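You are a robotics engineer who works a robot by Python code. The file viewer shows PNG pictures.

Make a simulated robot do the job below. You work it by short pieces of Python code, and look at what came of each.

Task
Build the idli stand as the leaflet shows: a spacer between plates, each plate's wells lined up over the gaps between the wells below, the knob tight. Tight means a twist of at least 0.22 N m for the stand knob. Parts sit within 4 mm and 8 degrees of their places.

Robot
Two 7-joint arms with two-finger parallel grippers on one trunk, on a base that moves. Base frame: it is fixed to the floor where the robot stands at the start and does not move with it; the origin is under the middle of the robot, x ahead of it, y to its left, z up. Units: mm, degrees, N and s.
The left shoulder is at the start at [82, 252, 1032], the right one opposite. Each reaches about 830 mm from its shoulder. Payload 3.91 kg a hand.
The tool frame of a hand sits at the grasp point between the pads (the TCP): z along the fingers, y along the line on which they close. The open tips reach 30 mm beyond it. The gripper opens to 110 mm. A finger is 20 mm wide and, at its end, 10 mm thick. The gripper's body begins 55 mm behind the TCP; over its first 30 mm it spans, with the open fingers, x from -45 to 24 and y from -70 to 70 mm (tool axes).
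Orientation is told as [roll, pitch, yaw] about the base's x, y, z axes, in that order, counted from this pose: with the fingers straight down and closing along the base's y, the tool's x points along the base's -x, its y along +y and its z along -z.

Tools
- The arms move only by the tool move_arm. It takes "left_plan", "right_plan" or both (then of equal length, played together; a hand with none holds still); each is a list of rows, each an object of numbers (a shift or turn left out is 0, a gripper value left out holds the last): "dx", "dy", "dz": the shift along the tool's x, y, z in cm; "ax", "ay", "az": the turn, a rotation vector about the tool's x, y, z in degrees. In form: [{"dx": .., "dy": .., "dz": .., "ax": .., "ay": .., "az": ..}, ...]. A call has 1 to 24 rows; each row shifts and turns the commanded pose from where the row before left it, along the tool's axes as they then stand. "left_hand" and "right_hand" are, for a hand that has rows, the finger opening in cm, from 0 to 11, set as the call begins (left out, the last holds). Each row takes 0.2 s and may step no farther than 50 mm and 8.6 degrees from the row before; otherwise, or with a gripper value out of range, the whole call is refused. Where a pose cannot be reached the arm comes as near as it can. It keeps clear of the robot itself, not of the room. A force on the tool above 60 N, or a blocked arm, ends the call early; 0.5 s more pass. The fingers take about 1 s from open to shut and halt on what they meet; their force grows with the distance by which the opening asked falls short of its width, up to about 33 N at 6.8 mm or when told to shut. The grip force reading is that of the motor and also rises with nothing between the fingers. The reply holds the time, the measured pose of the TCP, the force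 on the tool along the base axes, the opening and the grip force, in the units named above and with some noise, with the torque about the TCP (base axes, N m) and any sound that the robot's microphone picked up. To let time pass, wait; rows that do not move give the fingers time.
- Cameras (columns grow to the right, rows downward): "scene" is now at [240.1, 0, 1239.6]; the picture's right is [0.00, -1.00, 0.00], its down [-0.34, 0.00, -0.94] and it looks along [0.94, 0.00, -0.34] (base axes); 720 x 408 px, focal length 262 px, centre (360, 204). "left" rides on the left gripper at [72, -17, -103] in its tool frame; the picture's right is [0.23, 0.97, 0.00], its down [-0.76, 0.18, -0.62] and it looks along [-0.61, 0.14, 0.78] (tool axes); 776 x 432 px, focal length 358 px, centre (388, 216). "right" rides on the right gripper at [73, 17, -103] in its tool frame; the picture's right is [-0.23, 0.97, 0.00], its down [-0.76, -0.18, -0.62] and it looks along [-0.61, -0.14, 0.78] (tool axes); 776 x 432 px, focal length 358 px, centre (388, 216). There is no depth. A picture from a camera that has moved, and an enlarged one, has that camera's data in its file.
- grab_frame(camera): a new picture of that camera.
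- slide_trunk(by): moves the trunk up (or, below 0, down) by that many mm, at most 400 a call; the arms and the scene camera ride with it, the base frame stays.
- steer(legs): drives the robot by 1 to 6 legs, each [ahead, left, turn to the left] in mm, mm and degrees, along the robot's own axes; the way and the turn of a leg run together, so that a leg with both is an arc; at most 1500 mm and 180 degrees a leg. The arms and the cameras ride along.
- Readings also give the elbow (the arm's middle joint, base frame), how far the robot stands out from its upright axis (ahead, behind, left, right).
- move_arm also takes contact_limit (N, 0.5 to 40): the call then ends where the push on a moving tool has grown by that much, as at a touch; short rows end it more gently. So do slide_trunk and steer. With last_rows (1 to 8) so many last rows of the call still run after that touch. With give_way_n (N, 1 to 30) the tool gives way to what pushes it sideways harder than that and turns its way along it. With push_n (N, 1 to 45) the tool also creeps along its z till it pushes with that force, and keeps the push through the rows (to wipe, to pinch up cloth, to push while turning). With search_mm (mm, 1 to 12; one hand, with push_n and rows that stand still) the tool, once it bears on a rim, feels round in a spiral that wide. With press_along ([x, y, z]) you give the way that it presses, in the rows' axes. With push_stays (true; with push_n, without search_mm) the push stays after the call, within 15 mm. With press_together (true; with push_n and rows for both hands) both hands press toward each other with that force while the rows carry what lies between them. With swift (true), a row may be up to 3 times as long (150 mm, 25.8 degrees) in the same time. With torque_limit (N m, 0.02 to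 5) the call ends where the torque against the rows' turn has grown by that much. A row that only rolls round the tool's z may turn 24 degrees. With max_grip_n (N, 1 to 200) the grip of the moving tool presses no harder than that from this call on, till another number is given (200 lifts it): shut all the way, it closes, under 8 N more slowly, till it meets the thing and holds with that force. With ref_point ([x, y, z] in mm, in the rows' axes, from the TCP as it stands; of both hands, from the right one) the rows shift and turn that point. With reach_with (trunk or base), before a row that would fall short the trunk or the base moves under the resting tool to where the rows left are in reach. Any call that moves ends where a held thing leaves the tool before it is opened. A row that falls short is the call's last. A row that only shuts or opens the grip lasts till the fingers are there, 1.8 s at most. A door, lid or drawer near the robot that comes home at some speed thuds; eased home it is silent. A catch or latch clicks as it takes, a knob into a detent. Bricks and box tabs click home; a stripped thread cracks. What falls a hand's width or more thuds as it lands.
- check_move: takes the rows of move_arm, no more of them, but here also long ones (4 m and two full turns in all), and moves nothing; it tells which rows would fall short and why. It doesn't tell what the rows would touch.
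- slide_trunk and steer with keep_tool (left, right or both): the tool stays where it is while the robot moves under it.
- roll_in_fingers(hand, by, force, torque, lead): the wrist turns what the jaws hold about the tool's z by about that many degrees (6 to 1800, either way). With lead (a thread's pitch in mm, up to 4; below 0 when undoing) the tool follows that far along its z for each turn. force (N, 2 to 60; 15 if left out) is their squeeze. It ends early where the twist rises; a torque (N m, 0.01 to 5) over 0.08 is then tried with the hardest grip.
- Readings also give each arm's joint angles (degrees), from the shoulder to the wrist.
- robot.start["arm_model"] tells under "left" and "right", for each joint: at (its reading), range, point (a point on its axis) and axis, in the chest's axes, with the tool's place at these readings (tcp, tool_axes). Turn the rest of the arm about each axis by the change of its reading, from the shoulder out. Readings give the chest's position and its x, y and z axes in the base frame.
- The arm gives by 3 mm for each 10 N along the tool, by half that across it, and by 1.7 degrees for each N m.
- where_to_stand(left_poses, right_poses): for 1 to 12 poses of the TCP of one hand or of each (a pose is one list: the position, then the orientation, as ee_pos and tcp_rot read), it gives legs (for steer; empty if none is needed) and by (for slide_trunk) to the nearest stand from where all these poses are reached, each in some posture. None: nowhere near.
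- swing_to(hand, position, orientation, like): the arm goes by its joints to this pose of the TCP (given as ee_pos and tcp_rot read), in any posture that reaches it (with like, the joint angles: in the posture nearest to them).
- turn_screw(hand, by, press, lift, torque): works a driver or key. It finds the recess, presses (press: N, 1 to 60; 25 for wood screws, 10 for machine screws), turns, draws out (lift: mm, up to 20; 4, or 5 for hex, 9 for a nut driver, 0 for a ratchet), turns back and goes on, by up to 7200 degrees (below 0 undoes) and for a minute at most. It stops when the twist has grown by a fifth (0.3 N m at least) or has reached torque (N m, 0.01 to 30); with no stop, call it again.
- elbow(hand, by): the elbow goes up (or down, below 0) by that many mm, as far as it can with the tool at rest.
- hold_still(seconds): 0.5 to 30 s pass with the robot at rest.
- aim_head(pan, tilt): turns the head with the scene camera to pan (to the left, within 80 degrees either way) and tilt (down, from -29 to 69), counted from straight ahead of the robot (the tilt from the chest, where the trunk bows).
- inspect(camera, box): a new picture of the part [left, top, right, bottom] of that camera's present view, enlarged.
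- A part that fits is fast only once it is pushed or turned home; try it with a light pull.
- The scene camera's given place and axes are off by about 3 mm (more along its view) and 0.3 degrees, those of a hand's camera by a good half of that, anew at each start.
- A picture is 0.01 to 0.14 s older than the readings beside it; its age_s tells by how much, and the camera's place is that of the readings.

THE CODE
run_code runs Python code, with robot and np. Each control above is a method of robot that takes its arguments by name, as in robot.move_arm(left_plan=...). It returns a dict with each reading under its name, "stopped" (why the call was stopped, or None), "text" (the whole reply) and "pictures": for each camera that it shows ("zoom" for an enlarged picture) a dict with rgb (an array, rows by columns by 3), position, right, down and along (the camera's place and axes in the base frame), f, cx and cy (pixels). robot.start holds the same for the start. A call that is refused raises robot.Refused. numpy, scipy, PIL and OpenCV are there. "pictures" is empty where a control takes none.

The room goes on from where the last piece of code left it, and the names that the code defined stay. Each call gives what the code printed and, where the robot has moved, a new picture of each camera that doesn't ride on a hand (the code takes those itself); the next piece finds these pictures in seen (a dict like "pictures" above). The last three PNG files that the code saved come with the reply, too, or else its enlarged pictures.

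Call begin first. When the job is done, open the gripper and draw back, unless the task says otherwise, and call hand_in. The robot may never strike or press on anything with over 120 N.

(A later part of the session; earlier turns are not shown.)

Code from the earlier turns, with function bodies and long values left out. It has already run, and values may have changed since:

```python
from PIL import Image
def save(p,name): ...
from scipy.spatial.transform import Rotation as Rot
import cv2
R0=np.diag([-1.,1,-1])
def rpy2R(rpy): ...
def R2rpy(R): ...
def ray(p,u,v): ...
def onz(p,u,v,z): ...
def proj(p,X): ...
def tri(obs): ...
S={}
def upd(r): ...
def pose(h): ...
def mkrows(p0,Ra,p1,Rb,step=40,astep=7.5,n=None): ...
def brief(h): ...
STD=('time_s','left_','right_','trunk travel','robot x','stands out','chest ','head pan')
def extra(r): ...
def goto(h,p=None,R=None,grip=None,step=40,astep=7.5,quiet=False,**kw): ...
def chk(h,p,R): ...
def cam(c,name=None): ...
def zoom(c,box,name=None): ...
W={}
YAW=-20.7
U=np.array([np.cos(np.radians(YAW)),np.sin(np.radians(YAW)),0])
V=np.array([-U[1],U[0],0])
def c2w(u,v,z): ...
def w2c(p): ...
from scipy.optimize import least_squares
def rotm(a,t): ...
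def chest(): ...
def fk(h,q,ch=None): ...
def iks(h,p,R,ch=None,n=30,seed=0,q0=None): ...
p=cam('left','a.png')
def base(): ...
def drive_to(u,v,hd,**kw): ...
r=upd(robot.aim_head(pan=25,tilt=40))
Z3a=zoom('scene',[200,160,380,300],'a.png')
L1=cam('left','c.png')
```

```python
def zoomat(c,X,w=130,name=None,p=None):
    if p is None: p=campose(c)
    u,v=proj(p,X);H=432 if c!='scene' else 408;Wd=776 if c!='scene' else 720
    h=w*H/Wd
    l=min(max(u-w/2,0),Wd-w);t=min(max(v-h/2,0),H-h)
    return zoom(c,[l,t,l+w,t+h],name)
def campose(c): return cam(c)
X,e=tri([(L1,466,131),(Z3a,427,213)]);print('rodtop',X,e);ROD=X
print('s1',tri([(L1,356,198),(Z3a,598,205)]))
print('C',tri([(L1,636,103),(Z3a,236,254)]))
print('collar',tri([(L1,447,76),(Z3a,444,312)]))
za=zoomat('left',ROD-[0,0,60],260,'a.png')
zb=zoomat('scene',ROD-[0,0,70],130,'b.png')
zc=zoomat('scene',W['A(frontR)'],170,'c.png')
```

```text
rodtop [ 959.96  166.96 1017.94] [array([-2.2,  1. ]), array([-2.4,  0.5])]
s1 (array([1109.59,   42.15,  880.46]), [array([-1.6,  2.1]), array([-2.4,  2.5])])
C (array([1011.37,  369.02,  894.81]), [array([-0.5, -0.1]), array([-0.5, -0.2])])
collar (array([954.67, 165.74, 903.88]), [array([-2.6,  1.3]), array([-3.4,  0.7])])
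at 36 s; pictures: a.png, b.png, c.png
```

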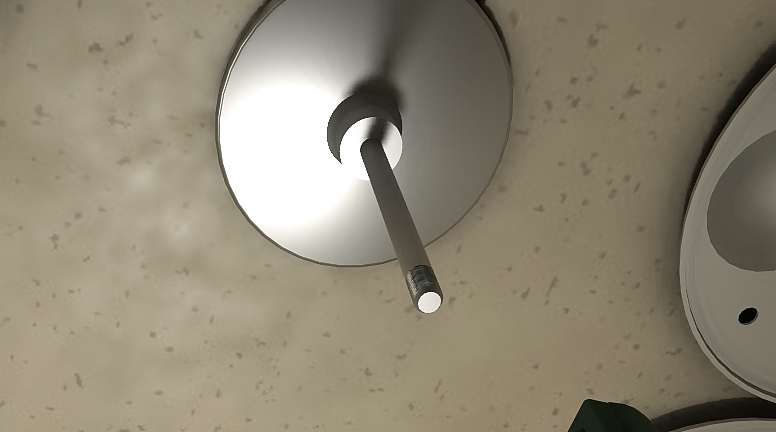

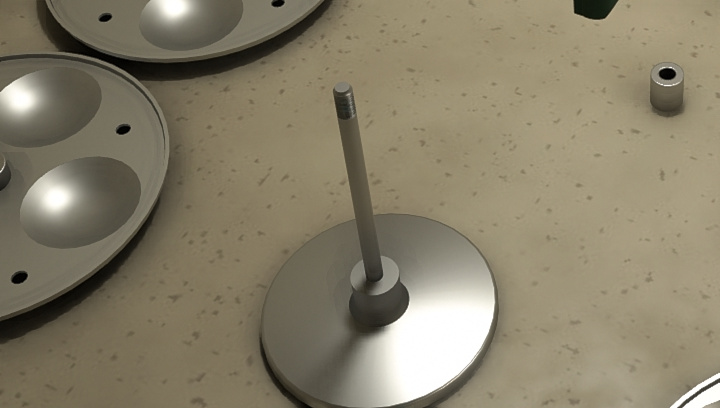

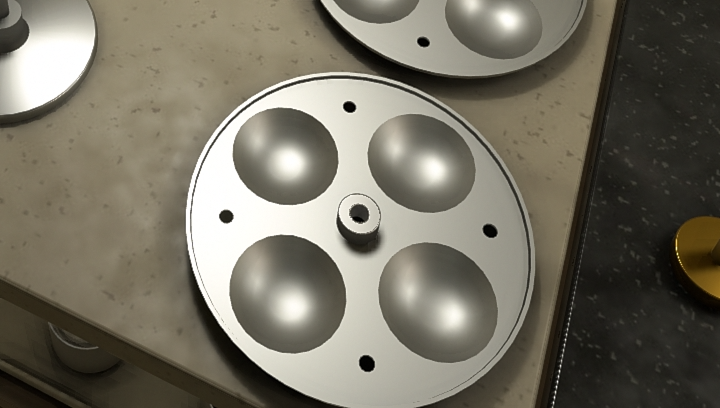

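```python
def Rt(yaw=0,pitch=0,roll=0):
    # yaw relative to cart; pitch>0 = fingers lean forward (along the yawed heading)
    return Rot.from_euler('z',YAW+yaw,degrees=True).as_matrix()@Rot.from_euler('y',-pitch,degrees=True).as_matrix()@Rot.from_euler('x',roll,degrees=True).as_matrix()@R0
def wall():
    b=base(); print('  elbow cart',w2c(S['left_elbow']).round(),'q',np.array(S['left_joint angles']).round(),'out',S['stands out'],'leftmost v',round(w2c([*b[:2],0])[1]+S['stands out'][2]))
r=upd(robot.elbow(hand='left',by=60));extra(r);wall()
views=[]
def view(h,tag=None,Xs=(),w=130):
    full=cam(h); p,R=pose(h)
    zs=[zoomat(h,X,w,p=full) for X in Xs]
    views.append(dict(h=h,full=full,z=zs,p=p,R=R,tag=tag));return views[-1]
view('left','v0',[ROD])
goto('left',ROD+[0,0,75]-30*U,Rt(0,0));wall()
v=view('left','v1',[ROD]);save(v['full'],'a.png');save(v['z'][0],'b.png')
```

```text
elbow cart [-105.  498. 1411.] q [ 150.   44. -127.  115.  -61.   77. -124.] out [451.0, 280.0, 545.0, 581.0] leftmost v 575
  >> left joints allow a turn about the tool's z of: [40.0, -300.0]
left pos [ 933.   176.9 1092.5] rot [  0.1  -0.1 -20.8] F [ 0.2 -0.3  0.3] T [ 0.01 -0.01 -0.01] open 109.9 gf 0.0 elb [ 820.1  457.3 1332.4] t 38.1 
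  elbow cart [-117.  551. 1332.] q [ 136.   58. -123.  117.  -76.   79. -127.] out [456.0, 280.0, 597.0, 581.0] leftmost v 627
at 38 s; pictures: scene, a.png, b.png
```

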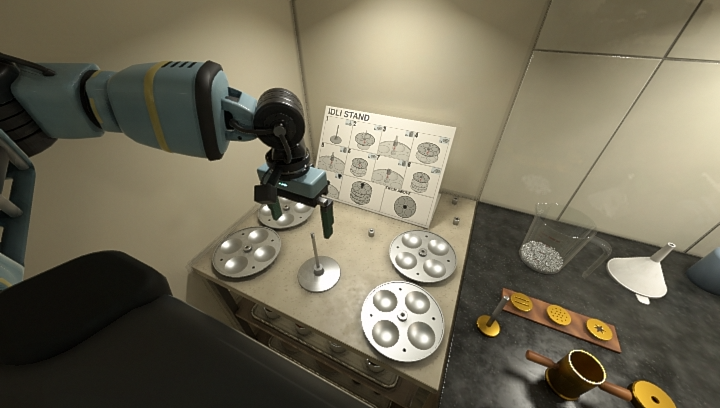

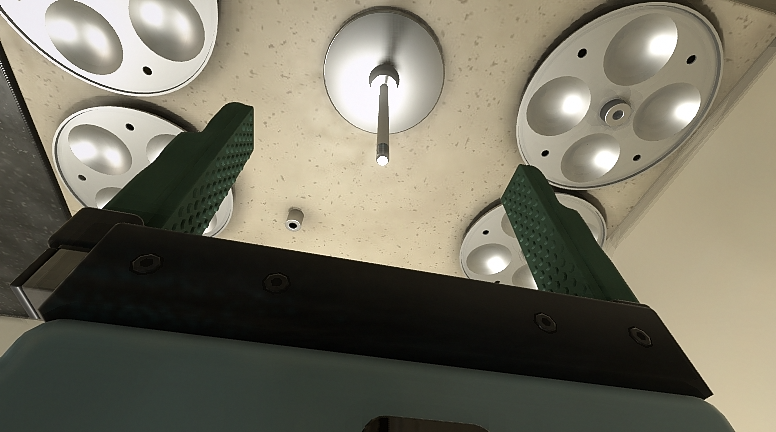

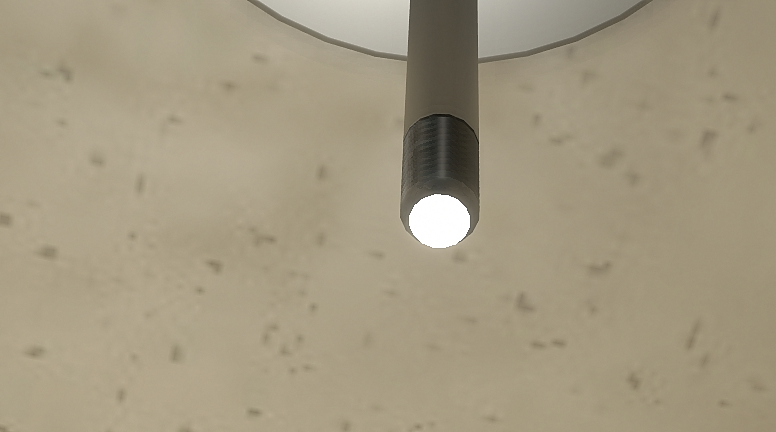

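```python
drive_to(-310,-50,base()[2]);wall()
goto('left',ROD+[0,0,75]-30*U,Rt(0,0));wall()
view('left','v2',[ROD])
for tag,d,R in [('v3',[0,0,75]-30*U,Rt(40,0)),('v4',[0,0,75]-30*U,Rt(-40,0)),('v5',[0,0,60]-40*U,Rt(0,35))]:
    goto('left',ROD+d,R);wall();view('left',tag,[ROD])
Image.fromarray(np.vstack([np.hstack([views[i]['z'][0]['rgb'] for i in (2,3)]),np.hstack([views[i]['z'][0]['rgb'] for i in (4,5)])])).save('a.png')
save(views[-1]['full'],'b.png')
```

```text
[[3.5600691977140144, -79.84793327911525, 0]]
None [424.2 -37.9 -20.7] [-312.69  -51.77    0.  ] [456.0, 280.0, 597.0, 581.0]
  elbow cart [-119.  472. 1336.] q [ 136.   58. -123.  117.  -76.   79. -127.] out [456.0, 280.0, 597.0, 581.0] leftmost v 545
  >> left joints allow a turn about the tool's z of: [30.0, -310.0]
left pos [ 930.4  177.9 1090.8] rot [  0.    0.  -20.7] F [ 0.2 -0.2 -0.5] T [-0.01 -0.01 -0.01] open 109.9 gf 0.0 elb [ 756.5  437.4 1300. ] t 40.7 
  elbow cart [-170.  510. 1300.] q [ 138.   70. -123.  115.  -80.   85. -139.] out [450.0, 280.0, 631.0, 581.0] leftmost v 579
  >> left joints allow a turn about the tool's z of: [70.0, -270.0]
left pos [ 932.8  177.7 1094.1] rot [ 0.2  0.  19.7] F [ 0.8 -0.2 -0.5] T [-0.03  0.01 -0.02] open 109.9 gf 0.1 elb [ 757.4  433.7 1303.3] t 42.3 
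  elbow cart [-168.  507. 1303.] q [ 137.   69. -123.  114.  -80.   86.  -99.] out [454.0, 280.0, 630.0, 581.0] leftmost v 578
  >> left hand out of reach, approached as far as the arm can: row 11 (row 11: joint 7 at its end (1 is at the shoulder); short by 0.0 mm and 6.0 degrees)
  >> left joints allow a turn about the tool's z of: [0.0, -340.0]
left pos [ 932.5  177.  1094.6] rot [  0.   -0.1 -54.5] F [ 0.7 -0.5 -0.5] T [-0.01  0.01 -0.01] open 109.9 gf 0.1 elb [ 759.4  433.1 1280.9] t 45.1 
  elbow cart [-166.  507. 1281.] q [ 123.   72. -106.  114.  -83.   90. -172.] out [450.0, 280.0, 630.0, 581.0] leftmost v 578
  >> left joints allow a turn about the tool's z of: [40.0, -290.0]
left pos [ 921.3  181.4 1076.9] rot [ -0.3 -35.4 -20.7] F [ 0.1  0.6 -0.3] T [ 0.    0.01 -0.02] open 109.9 gf 0.0 elb [ 675.3  494.9 1235.2] t 47.0 
  elbow cart [-266.  535. 1235.] q [ 117.   91. -106.  138. -119.   66. -126.] out [420.0, 280.0, 653.0, 581.0] leftmost v 601
at 47 s; pictures: scene, a.png, b.png
```

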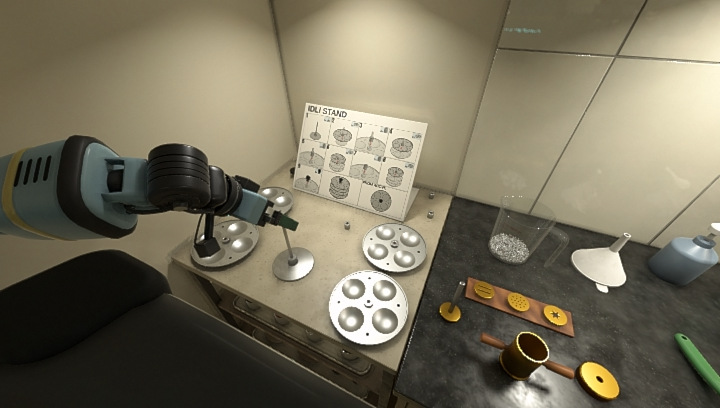

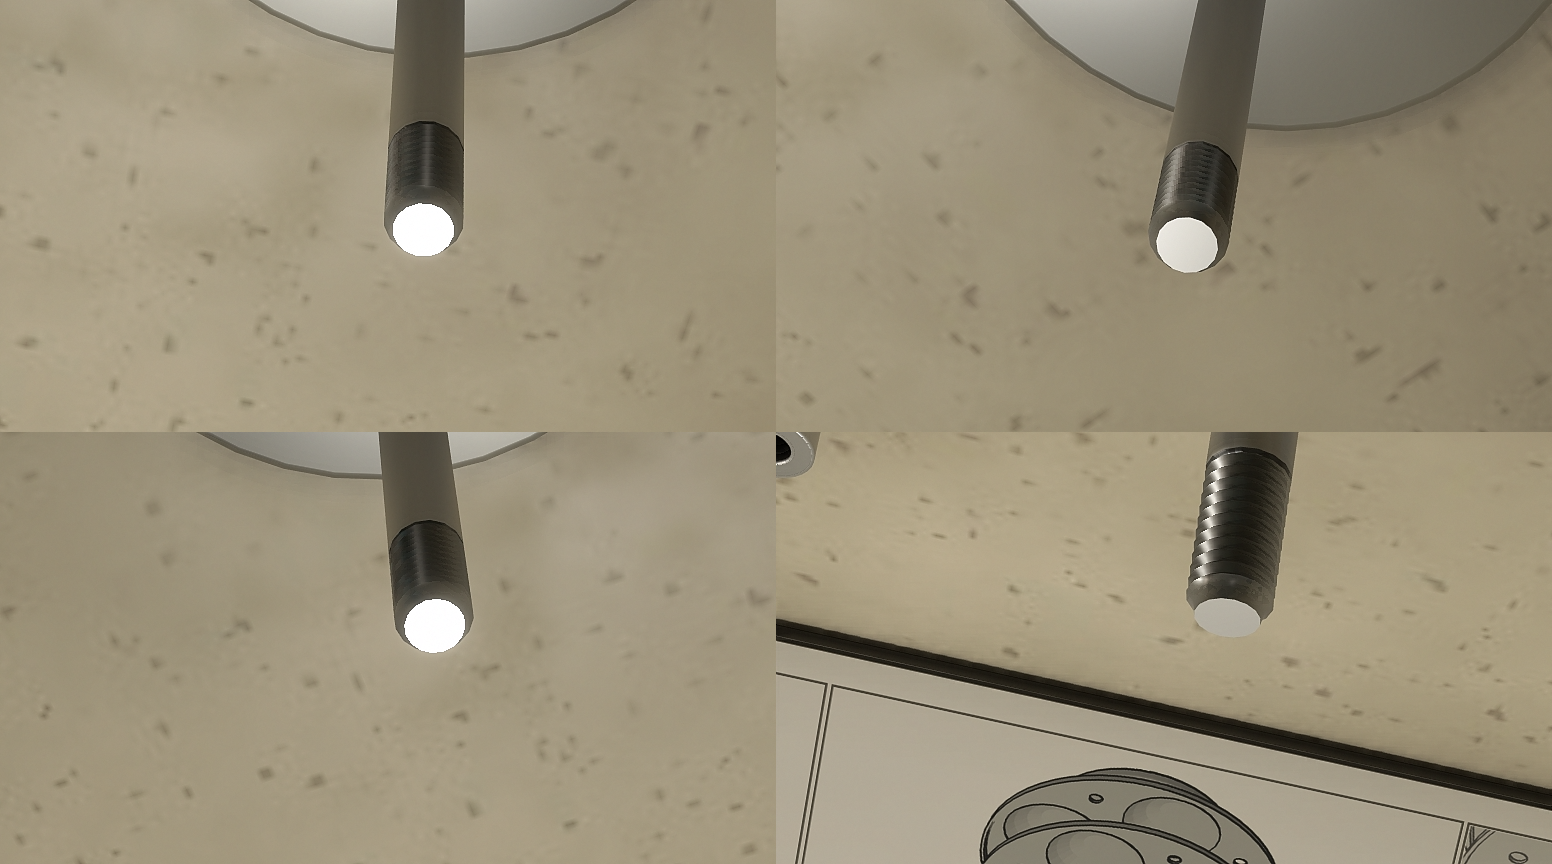

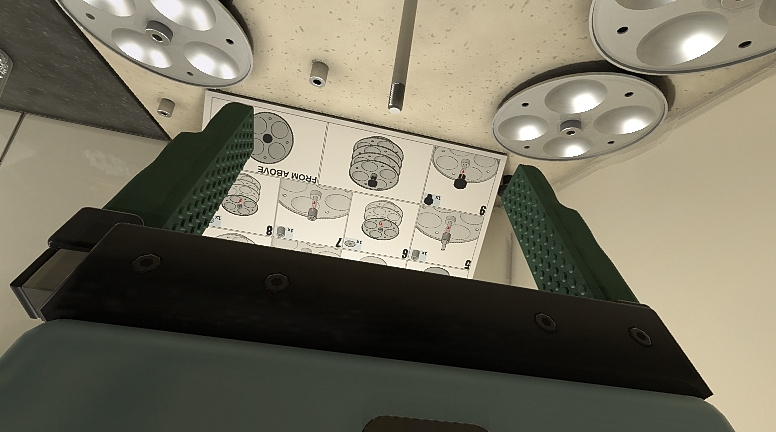

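```python
def disc(z,u,v,tol=25):
    im=np.asarray(z['rgb']).astype(np.uint8).copy();g=cv2.GaussianBlur(im,(3,3),0)
    m=np.zeros((im.shape[0]+2,im.shape[1]+2),np.uint8)
    cv2.floodFill(g,m,(int(u),int(v)),0,(tol,)*3,(tol,)*3,flags=4|cv2.FLOODFILL_FIXED_RANGE|cv2.FLOODFILL_MASK_ONLY|(255<<8))
    m=m[1:-1,1:-1];c=max(cv2.findContours(m,cv2.RETR_EXTERNAL,cv2.CHAIN_APPROX_NONE)[0],key=len)
    return cv2.fitEllipse(c)
seeds=[None,(439,221),(423,229),(410,244),(434,193),(451,185)]
g=cv2.cvtColor(np.asarray(views[0]['z'][0]['rgb']),cv2.COLOR_RGB2GRAY);g=cv2.GaussianBlur(g,(0,0),9);sub=g[150:300,300:500];iy,ix=np.unravel_index(sub.argmax(),sub.shape);seeds[0]=(ix+300,iy+150)
obs=[]
for v,s in zip(views,seeds):
    e=disc(v['z'][0],*s,tol=22 if v['tag']!='v5' else 14);print(v['tag'],np.round(e[0],1),np.round(e[1],1));obs.append((v['z'][0],e[0][0]+.5,e[0][1]+.5))
    z=v['z'][0]; print('   cam in tool',v['R'].T@(np.array(z['position'])-v['p']), z['f'],z['cx'],z['cy'])
print(tri(obs))
def corr(p,x):
    # correct camera pose by 6-vector x (mm, deg) in camera axes
    Rc=np.array([p['right'],p['down'],p['along']]).T
    q=dict(p);q['position']=np.array(p['position'])+Rc@x[:3];R2=Rc@Rot.from_rotvec(np.radians(x[3:6])).as_matrix()
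    q['right'],q['down'],q['along']=R2.T;return q
def f(x):
    res=[]
    for p,u,v in obs:
        q=corr(p,x[3:]);dist=np.linalg.norm(x[:3]-q['position']);res+=list((proj(q,x[:3])-[u,v])*dist/p['f']/0.3)
    return np.r_[res,x[3:6]/2,x[6:]/0.2]
s=least_squares(f,np.r_[ROD,np.zeros(6)]);print(s.x,s.fun*0.3)
```

```text
v0 [409.8 211.7] [38.  44.7]
   cam in tool [  73.03  -16.18 -102.25] 2138.2 -59.7 717.4
v1 [439.1 220.8] [51.2 58.4]
   cam in tool [  71.13  -15.14 -102.05] 2138.2 471.6 550.3
v2 [422.9 229.4] [50.1 58.7]
   cam in tool [  71.46  -15.99 -102.5 ] 2138.2 471.6 514.5
v3 [410.4 244.5] [52.6 59.6]
   cam in tool [  71.21  -15.78 -104.06] 2119.7 654.3 674.6
v4 [434.4 193.5] [50.9 58.2]
   cam in tool [  74.02  -16.72 -102.93] 2138.2 280.6 544.3
v5 [450.7 185.6] [36.3 65.5]
   cam in tool [  72.77  -14.8  -103.78] 2138.2 411.9 812.9
(array([ 963.64,  170.56, 1012.75]), [array([1.8, 9.6]), array([-8.7, -2.3]), array([ 10.2, -11.4]), array([-1.9, -4.6]), array([ 3.5, -1.1]), array([-5.4,  4.1])])
[ 963.13  170.76 1011.29   -0.41   -2.86    1.65   -0.32    0.1     0.31] [ 0.18  0.66 -0.87  0.02  0.99 -0.86 -0.03  0.04  0.08  0.03 -0.36  0.03
 -0.06 -0.43  0.25 -0.48  0.16  0.46]
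at 47 s; pictures: none, as the robot has not moved
```

```python
ROD=np.array([963.4,170.6,1012.])
def still(t=0.5):
    return upd(robot.hold_still(seconds=t))
goto('left',ROD+[0,0,75]-30*U,Rt(0,0));wall()
for i in range(6):
    z=zoom('left',[318,120,448,192]);e=disc(z,388,230,22) if i==0 else disc(z,*e[0],22)
    if i==0:
        g=cv2.GaussianBlur(cv2.cvtColor(np.asarray(z['rgb']),cv2.COLOR_RGB2GRAY),(0,0),9);sub=g[150:330,300:500];iy,ix=np.unravel_index(sub.argmax(),sub.shape);e=disc(z,ix+300,iy+150,22)
    print(z['position'],z['along'].round(4).tolist(),np.round(e[0],1),onz(z,*e[0],1012))
    still(0.5);print('   ',S['time_s'],S['left_ee_pos'],S['left_tcp_rot'],S['chest position'],S['robot x, y, heading'],S['left_ft_force'])
```

```text
>> left joints allow a turn about the tool's z of: [30.0, -310.0]
left pos [ 935.5  181.5 1088.4] rot [  0.    0.6 -20.9] F [ 0.2 -0.1  0.1] T [ 0.01  0.01 -0.01] open 109.9 gf 0.2 elb [ 760.7  433.9 1274.9] t 48.3 
  elbow cart [-165.  509. 1275.] q [ 121.   72. -105.  113.  -83.   90. -140.] out [455.0, 280.0, 630.0, 581.0] leftmost v 578
[ 864.   191.9 1191.9] [0.6097, -0.0812, -0.7885] [336.5 259.6] [ 964.21  170.73 1012.  ]
    48.8 [935.2, 181.7, 1088.3] [-0.1, 0.3, -20.9] [429.3, -37.3, 1243.7] [424.2, -38.0, -20.7] [0.8, 0.1, -0.3]
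[ 862.4  190.8 1192.2] [0.6121, -0.08, -0.7867] [334.6 262.3] [ 963.76  169.63 1012.  ]
    49.3 [935.1, 181.9, 1088.3] [-0.1, 0.3, -20.9] [429.1, -37.3, 1244.6] [424.1, -38.0, -20.7] [0.6, 0.2, -0.3]
[ 862.2  190.9 1192.2] [0.6126, -0.08, -0.7863] [333.4 262.9] [ 963.76  169.59 1012.  ]
    49.8 [935.1, 181.9, 1088.3] [-0.1, 0.3, -20.9] [429.0, -37.3, 1244.6] [424.1, -38.0, -20.7] [0.4, 0.0, -0.1]
[ 862.2  191.  1192.2] [0.6127, -0.08, -0.7863] [332.8 262.7] [ 963.76  169.62 1012.  ]
    50.3 [935.1, 181.9, 1088.3] [-0.1, 0.3, -20.9] [429.0, -37.3, 1244.6] [424.1, -38.0, -20.7] [-0.1, 0.4, -0.2]
[ 862.2  191.  1192.2] [0.6127, -0.08, -0.7862] [332.9 262.7] [ 963.77  169.64 1012.  ]
    50.8 [935.1, 181.9, 1088.3] [-0.1, 0.3, -20.9] [429.0, -37.3, 1244.6] [424.1, -38.0, -20.7] [0.4, -0.6, 0.5]
[ 862.2  191.  1192.2] [0.6127, -0.0801, -0.7862] [333.1 262.6] [ 963.75  169.64 1012.  ]
    51.3 [935.1, 181.9, 1088.3] [-0.1, 0.3, -20.9] [429.0, -37.3, 1244.6] [424.1, -38.0, -20.7] [-0.2, -0.4, 0.0]
at 51 s; pictures: scene, 089_zoom.png, 091_zoom.png, 093_zoom.png
```

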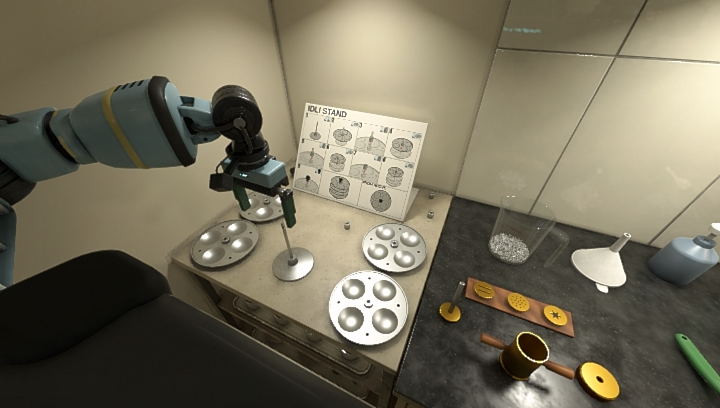

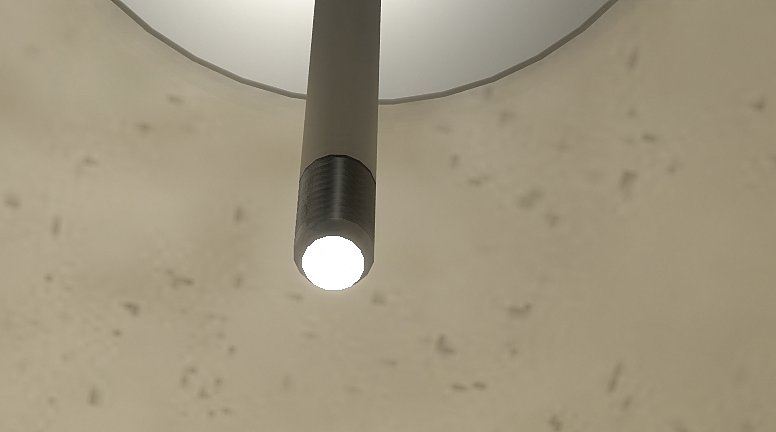

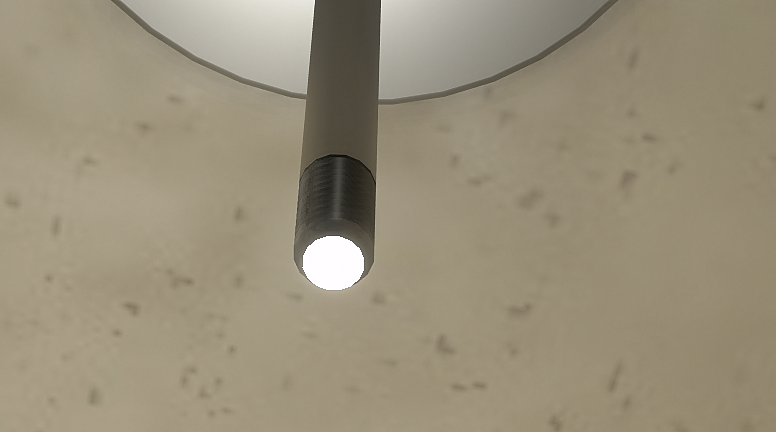

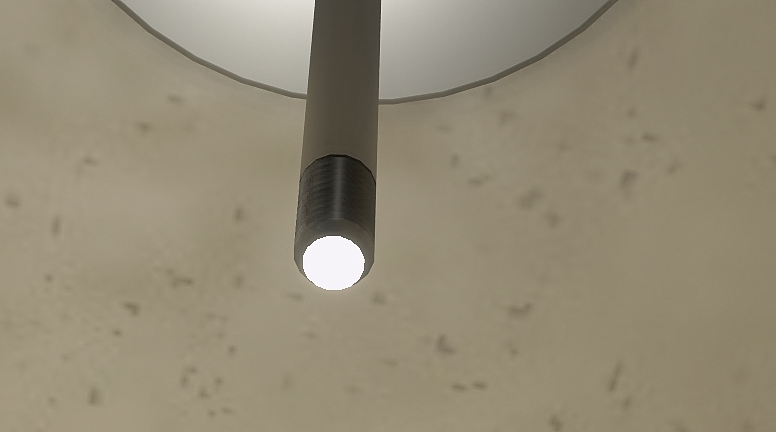

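```python
_goto=goto
def go(h,p=None,R=None,settle=1.0,**kw):
    r=_goto(h,p,R,quiet=True,**kw); st=r['stopped']
    if settle: still(settle)
    S['stopped']=st
    brief(h);return r
def extra(r):
    for l in r['text'].split('\n'):
        if not l.startswith(STD) and 'joints allow a turn' not in l: print('  >>',l)
views=[]
S1=np.array([1112.,44,878])
for tag,d,R in [('a',[0,0,75]-30*U,Rt(0,0)),('b',[0,0,75]-30*U,Rt(60,0)),('c',[0,0,75]-20*U-40*V,Rt(-25,0)),('d',[0,0,55]-20*U,Rt(0,30)),('e',[0,0,170]+0*U-50*V,Rt(0,0)),('f',[0,0,70]-10*U,Rt(10,10,20)),('g',[0,0,45]+0*U,Rt(0,0))]:
    go('left',ROD+d,R);view('left',tag,[ROD,S1])
ims=[cv2.resize(np.asarray(v['z'][k]['rgb']),(388,216),interpolation=cv2.INTER_AREA) for k in (0,1) for v in views+[views[0]]]
Image.fromarray(np.vstack([np.hstack(ims[i:i+4]) for i in range(0,16,4)])).save('a.png')
```

```text
left pos [ 936.3  179.7 1086.4] rot [  0.2  -0.1 -20.3] F [-0.2  0.3 -0.8] T [0.02 0.   0.  ] open 109.9 gf 0.0 elb [ 759.3  435.8 1274.6] t 52.9 
left pos [ 934.5  183.  1087.8] rot [ 0.4 -0.1 39.2] F [ 0.  -0.1 -0.7] T [-0.02  0.02  0.02] open 109.9 gf 0.1 elb [ 762.9  434.9 1274.5] t 55.8 
left pos [ 933.3  139.5 1086.3] rot [ -0.2   0.  -45.6] F [-0.6 -0.4  0.3] T [0.02 0.02 0.  ] open 109.9 gf 0.0 elb [ 786.6  410.2 1277.6] t 59.6 
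left pos [ 943.3  178.3 1068.4] rot [  0.1 -30.2 -20.6] F [-0.7  0.2  0.5] T [ 0.02 -0.01  0.03] open 109.9 gf 0.0 elb [ 701.9  481.1 1243.3] t 62.4 
left pos [ 945.6  124.  1180.9] rot [ -0.3  -0.3 -20.7] F [-1.2  0.1  0.1] T [ 0.04  0.01 -0.01] open 109.9 gf 0.2 elb [ 796.2  389.5 1316. ] t 65.3 
left pos [ 953.5  175.3 1082.6] rot [ 20.2 -10.1 -10.9] F [-0.7  0.4 -0.7] T [0.   0.01 0.  ] open 109.9 gf 0.1 elb [ 791.4  399.1 1284.4] t 67.7 
left pos [ 963.1  170.3 1055.6] rot [  0.2   0.1 -20.6] F [-0.8 -0.2  0.1] T [ 0.    0.03 -0.02] open 109.9 gf 0.0 elb [ 777.2  414.6 1270.1] t 70.3
at 70 s; pictures: scene, a.png
```

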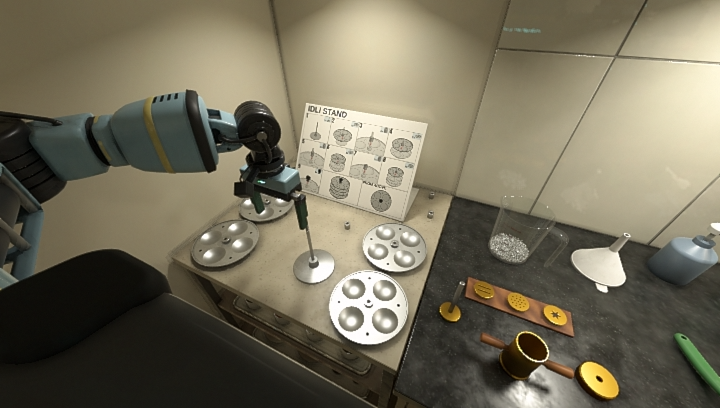

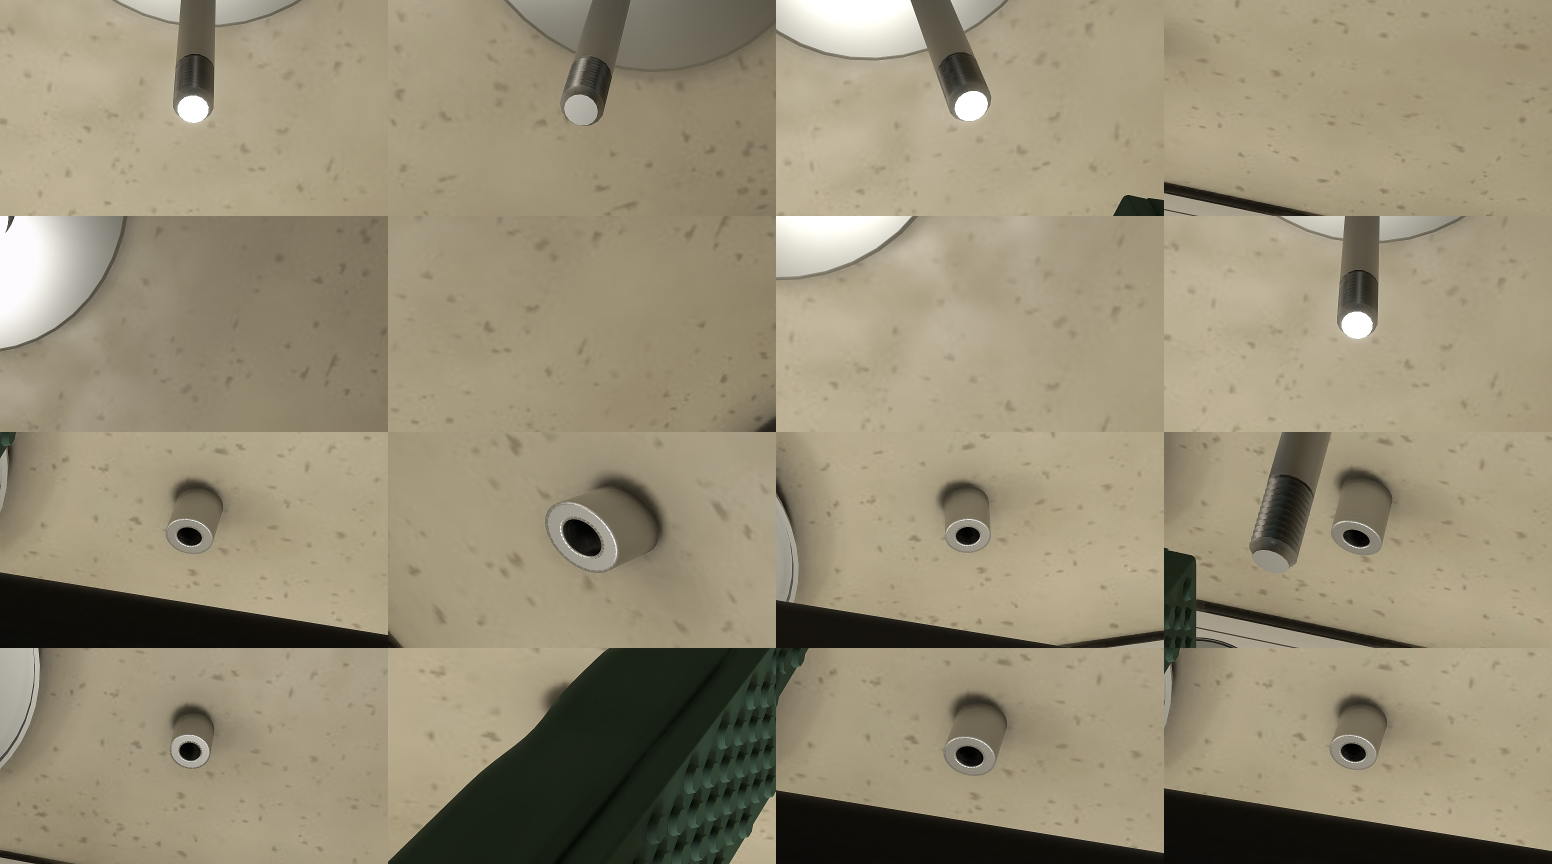

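```python
L=cam('left')
Image.fromarray(np.vstack([np.hstack([views[2]['full']['rgb'],views[3]['full']['rgb']]),np.hstack([views[4]['full']['rgb'],L['rgb']])])).save('a.png')
zoom('scene',[180,140,440,350],'b.png')
print(S['chest position'])
```

```text
[427.5, -36.2, 1245.4]
at 70 s; pictures: a.png, b.png
```

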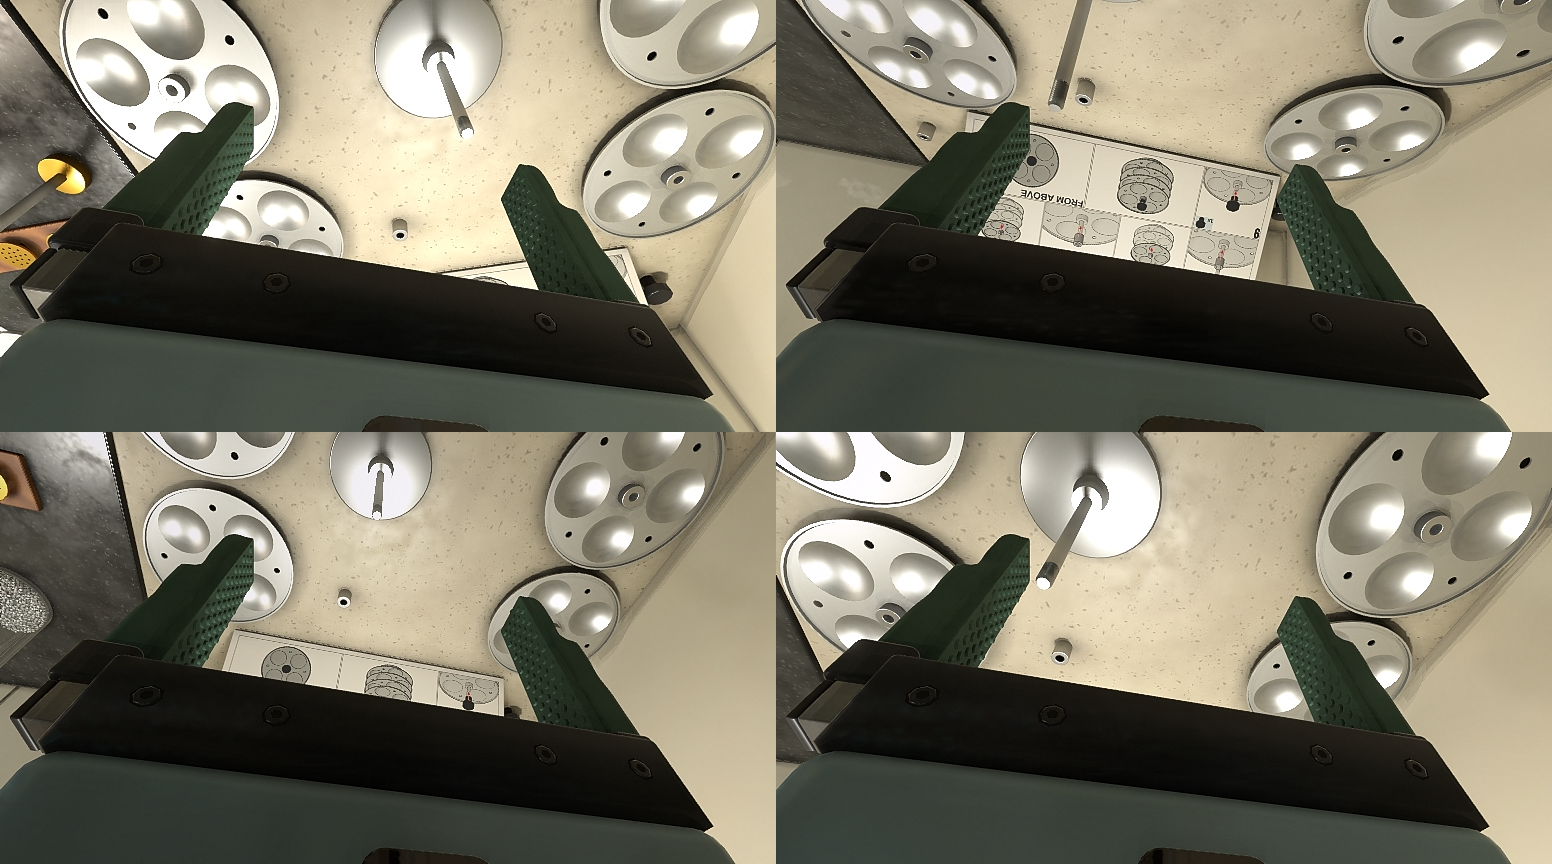

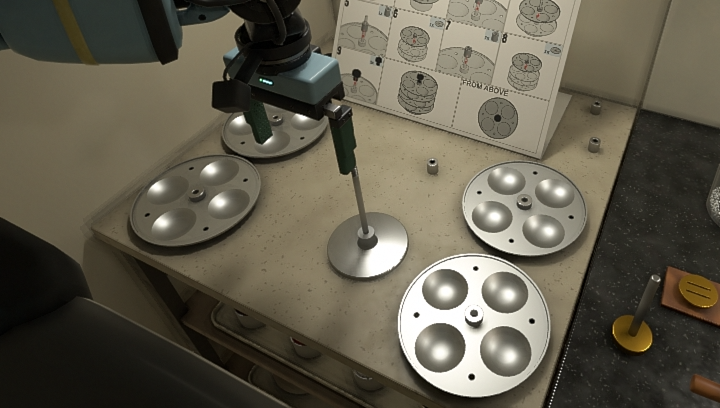

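```python
RODn=onz(L,268,150,1012);print(RODn,w2c(RODn))
go('left',pose('left')[0]+[0,0,40])
for tag,d,R in [('h',[0,0,80]-20*U,Rt(0,0)),('i',[0,0,80]-20*U,Rt(50,0))]:
    go('left',RODn+d,R);view('left',tag,[RODn,S1])
def findbright(z,u,v,r=60):
    g=cv2.GaussianBlur(cv2.cvtColor(np.asarray(z['rgb']),cv2.COLOR_RGB2GRAY),(0,0),9);u=int(u);v=int(v)
    sub=g[max(v-r,0):v+r,max(u-r,0):u+r];iy,ix=np.unravel_index(sub.argmax(),sub.shape);return ix+max(u-r,0),iy+max(v-r,0)
def holefit(z,u,v,r=40,thr=None):
    g=cv2.GaussianBlur(cv2.cvtColor(np.asarray(z['rgb']),cv2.COLOR_RGB2GRAY),(0,0),0.8);u=int(u);v=int(v)
    m=(g<(thr or 110)).astype(np.uint8)
    gs=cv2.GaussianBlur(g,(0,0),4);sub=gs[v-r:v+r,u-r:u+r];iy,ix=np.unravel_index(sub.argmin(),sub.shape)
    n,lab=cv2.connectedComponents(m);mm=(lab==lab[iy+v-r,ix+u-r]).astype(np.uint8)
    c=max(cv2.findContours(mm,cv2.RETR_EXTERNAL,cv2.CHAIN_APPROX_NONE)[0],key=len);return cv2.fitEllipse(c)
VT={v['tag']:v for v in views}
OB=[]
for t,s in (('a',(386,218)),('b',(386,220)),('c',(390,212))):
    e=disc(VT[t]['z'][0],*s,tol=14 if t=='b' else 22);print(t,e);OB.append((0,VT[t]['z'][0],*e[0]))
e=disc(VT['d']['z'][1],214,258,14);print(e);OB.append((1,VT['d']['z'][1],*e[0]))
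for t in 'hi':
    z=VT[t]['z'][0];s=findbright(z,388,216,30);e=disc(z,*s,tol=14);print(t,e);OB.append((1,z,*e[0]))
for t in 'abcdeghi':
    z=VT[t]['z'][1];e=holefit(z,384,212,25);print(t,e);OB.append((2,z,*e[0]))
Image.fromarray(np.vstack([np.hstack([VT[t]['z'][k]['rgb'] for t in 'hi']) for k in (0,1)])).save('a.png')
```

```text
[ 960.6   115.37 1012.  ] [ 134.91  281.21 1012.  ]
left pos [ 962.5  170.4 1096.7] rot [ -0.1   0.4 -20.6] F [ 0.7  0.2 -0.3] T [ 0.04  0.01 -0.02] open 109.9 gf 0.0 elb [ 774.2  419.9 1276.9] t 72.0 
left pos [ 941.4  121.2 1092. ] rot [  0.2  -0.1 -20.5] F [ 0.2  0.4 -0.7] T [ 0.02  0.   -0.02] open 109.9 gf 0.1 elb [ 798.1  394.3 1285.6] t 73.9 
left pos [ 942.4  123.2 1091.8] rot [-0.3  0.  29. ] F [ 0.5 -0.6 -0.2] T [0.01 0.04 0.  ] open 109.9 gf 0.1 elb [ 793.9  396.1 1288.7] t 76.7 
a ((385.65228271484375, 217.88427734375), (52.36553955078125, 59.961158752441406), 94.31475067138672)
b ((385.3990173339844, 219.56729125976562), (58.11559295654297, 65.45535278320312), 113.98714447021484)
c ((390.1481018066406, 211.5897674560547), (55.66454315185547, 65.83715057373047), 62.288917541503906)
((-42.67378234863281, 301.9361877441406), (354.2798156738281, 367.5445251464844), 148.86880493164062)
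h ((381.3474426269531, 215.9755401611328), (54.1573486328125, 59.819828033447266), 94.38893127441406)
i ((371.2520751953125, 209.90956115722656), (57.59468078613281, 62.894676208496094), 111.88748168945312)
a ((378.2244873046875, 208.27572631835938), (35.60520935058594, 50.58555603027344), 104.7278060913086)
b ((387.9753723144531, 210.73379516601562), (56.786590576171875, 91.80340576171875), 132.4033660888672)
c ((383.1335144042969, 207.0528564453125), (35.4285888671875, 47.87503433227539), 86.75839233398438)
d ((384.3189697265625, 212.03131103515625), (31.521270751953125, 55.244869232177734), 108.73236846923828)
e ((379.5855712890625, 206.21107482910156), (36.792572021484375, 43.698753356933594), 102.35916137695312)
g ((386.84014892578125, 215.84783935546875), (39.62800598144531, 56.29874038696289), 104.90542602539062)
h ((388.0706481933594, 212.20196533203125), (37.77751922607422, 49.776058197021484), 98.0644760131836)
i ((418.63006591796875, 282.688232421875), (337.67132568359375, 720.9522705078125), 72.84880065917969)
at 77 s; pictures: scene, a.png
```

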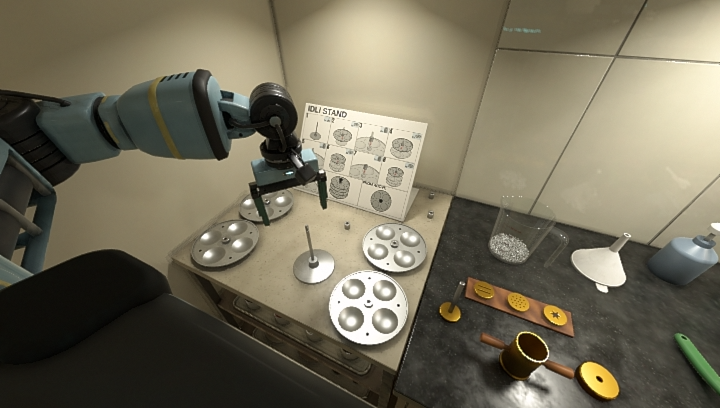

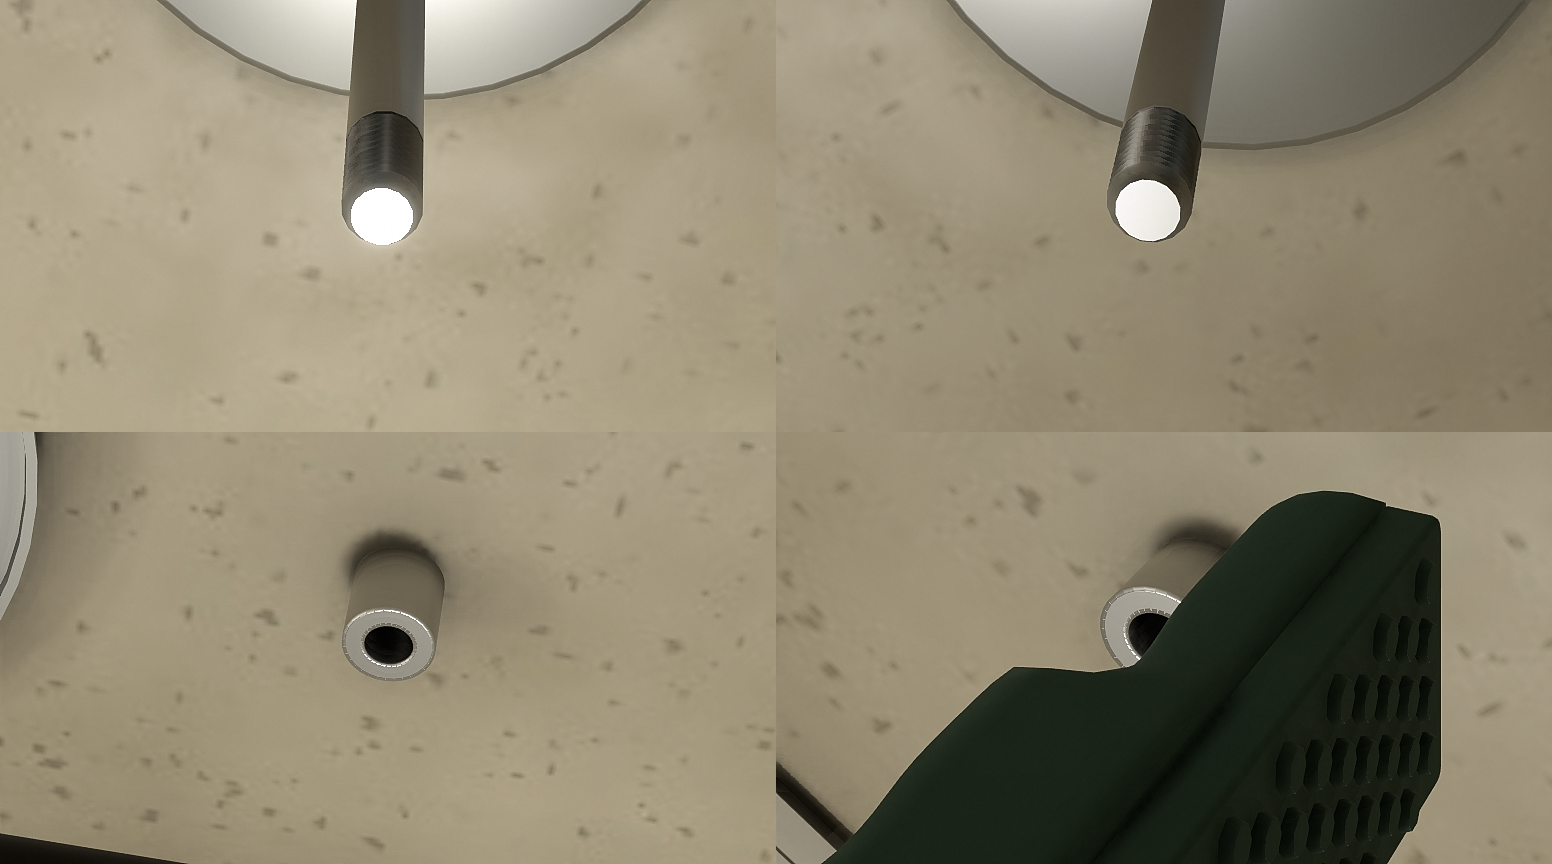

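```python
OB2=[o for i,o in enumerate(OB) if i not in (3,len(OB)-1)]
OB2.append((1,VT['d']['z'][1],(1272-1164)*2,(561-432)*2))
def f(x):
    res=[];X=x[6:].reshape(-1,3)
    for k,p,u,v in OB2:
        q=corr(p,x[:6]);dist=np.linalg.norm(X[k]-q['position']);res+=list((proj(q,X[k])-[u+.5,v+.5])*dist/p['f']/0.15)
    return np.r_[res,x[:3]/2,x[3:6]/0.2,(X[0,2]-X[1,2])/0.05]
s=least_squares(f,np.r_[np.zeros(6),ROD,RODn,S1]);print(s.x[:6],s.x[6:].reshape(-1,3),s.fun*0.15)
print(np.sqrt(np.diag(np.linalg.inv(s.jac.T@s.jac))))
for v in views: print(v['R'].T@(np.array(v['full']['position'])-v['p']))
```

```text
[-1.53  0.08 -0.18 -0.05  0.5  -0.07] [[ 964.09  170.84 1011.28]
 [ 961.58  114.75 1011.26]
 [1109.58   46.53  880.48]] [ 0.62 -0.29 -0.22 -0.48  0.04  0.33 -0.19  0.24  0.34  0.27  0.46  0.06
 -0.32  0.32 -0.51  0.45 -0.26  0.09  0.69  0.35 -0.11 -1.07 -0.19 -0.27
 -0.23 -0.09 -0.12  0.01 -0.01 -0.04  0.37 -0.05  0.06]
[0.31 0.34 0.34 0.05 0.08 0.05 0.15 0.14 0.37 0.14 0.16 0.36 0.33 0.41
 0.43]
[  72.95  -15.82 -103.48]
[  71.53  -16.16 -102.74]
[  73.86  -17.32 -101.84]
[  74.48  -15.77 -103.31]
[  72.79  -15.84 -101.4 ]
[  72.29  -16.34 -102.64]
[  72.29  -16.7  -103.73]
[  72.66  -14.7  -102.48]
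[  71.22  -16.4  -103.72]
at 77 s; pictures: none, as the robot has not moved
```

```python
CAL=s.x[:6].copy()
ROD=s.x[9:12].copy();S1=s.x[12:15].copy()
def Rw(yaw=0,tilt=30):
    return Rot.from_euler('z',YAW+yaw,degrees=True).as_matrix()@Rot.from_euler('y',-tilt,degrees=True).as_matrix()@Rot.from_euler('z',180,degrees=True).as_matrix()@R0
A=np.array([866.,-37,885])
go('left',c2w(125,200,1110),Rt(115,0),settle=0)
go('left',c2w(115,150,1100),Rw(0,15),settle=0);wall()
go('left',A+[0,0,130],Rw(0,30));wall()
LA=cam('left','a.png')
```

```text
left pos [ 922.9   42.9 1110.5] rot [ 0.2 -0.2 94.5] F [-0.1  0.4  0.1] T [-0.01 -0.01  0.01] open 109.9 gf 0.1 elb [ 825.9  336.5 1319. ] t 78.8 
left pos [ 895.3   -2.2 1098.5] rot [  0.1  15.2 159.6] F [ 0.  -0.2 -0.3] T [ 0.04 -0.01 -0.01] open 109.9 gf 0.0 elb [ 830.2  320.  1328.9] t 81.0 
  elbow cart [ -59.  427. 1329.] q [ 127.   47. -110.  122.  -92.   76.   75.] out [494.0, 280.0, 548.0, 581.0] leftmost v 496
left pos [ 865.2  -34.9 1016.3] rot [  0.1  29.8 159.3] F [ 0.   0.3 -0.1] T [ 0.   -0.03 -0.01] open 109.9 gf 0.1 elb [ 853.5  275.  1289.3] t 83.1 
  elbow cart [ -22.  393. 1289.] q [ 116.   40. -116.  132. -126.   73.  101.] out [442.0, 280.0, 518.0, 581.0] leftmost v 466
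at 83 s; pictures: scene, a.png
```

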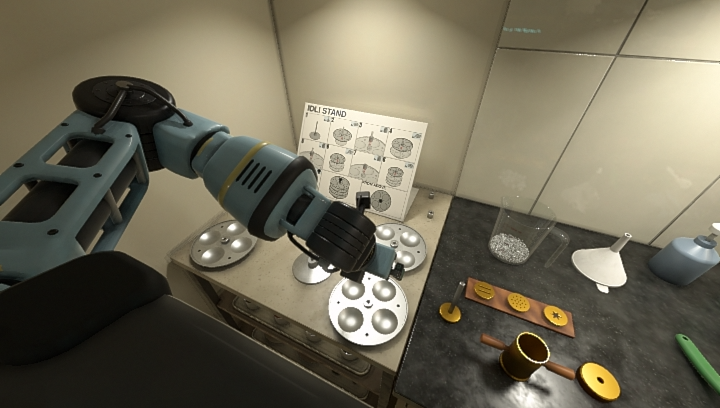

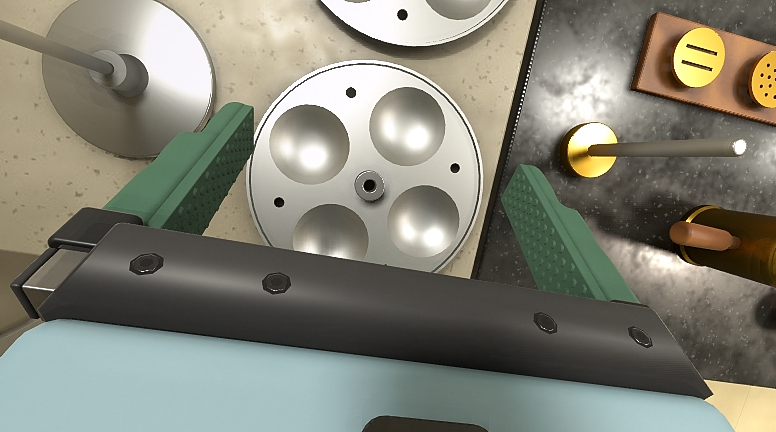

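```python
def C(p): return corr(p,CAL)
def zl(X,w=130,name=None,full=None): return C(zoomat('left',X,w,name,p=C(full or cam('left'))))
ZA1=zl(A,300,'a.png'); ZA1h=zl(A,130)
go('left',A+[0,0,100]-130*U,Rw(0,55));wall()
ZA2=zl(A,300,'b.png'); ZA2h=zl(A,130,'c.png')
```

```text
>> left hand out of reach, approached as far as the arm can: row 2 (row 2: joint 4 at its end (1 is at the shoulder); short by 18.0 mm and 3.0 degrees)
left pos [ 821.   -20.3 1004.6] rot [ -0.1  39.4 158.8] F [ 0.1 -0.7 -0.5] T [ 0.05 -0.04 -0.01] open 109.9 gf 0.1 elb [ 862.9  264.4 1269.8] t 84.9 
  elbow cart [  -9.  386. 1270.] q [ 112.   38. -121.  144. -144.   84.  116.] out [420.0, 280.0, 511.0, 581.0] leftmost v 459
at 85 s; pictures: scene, a.png, b.png, c.png
```

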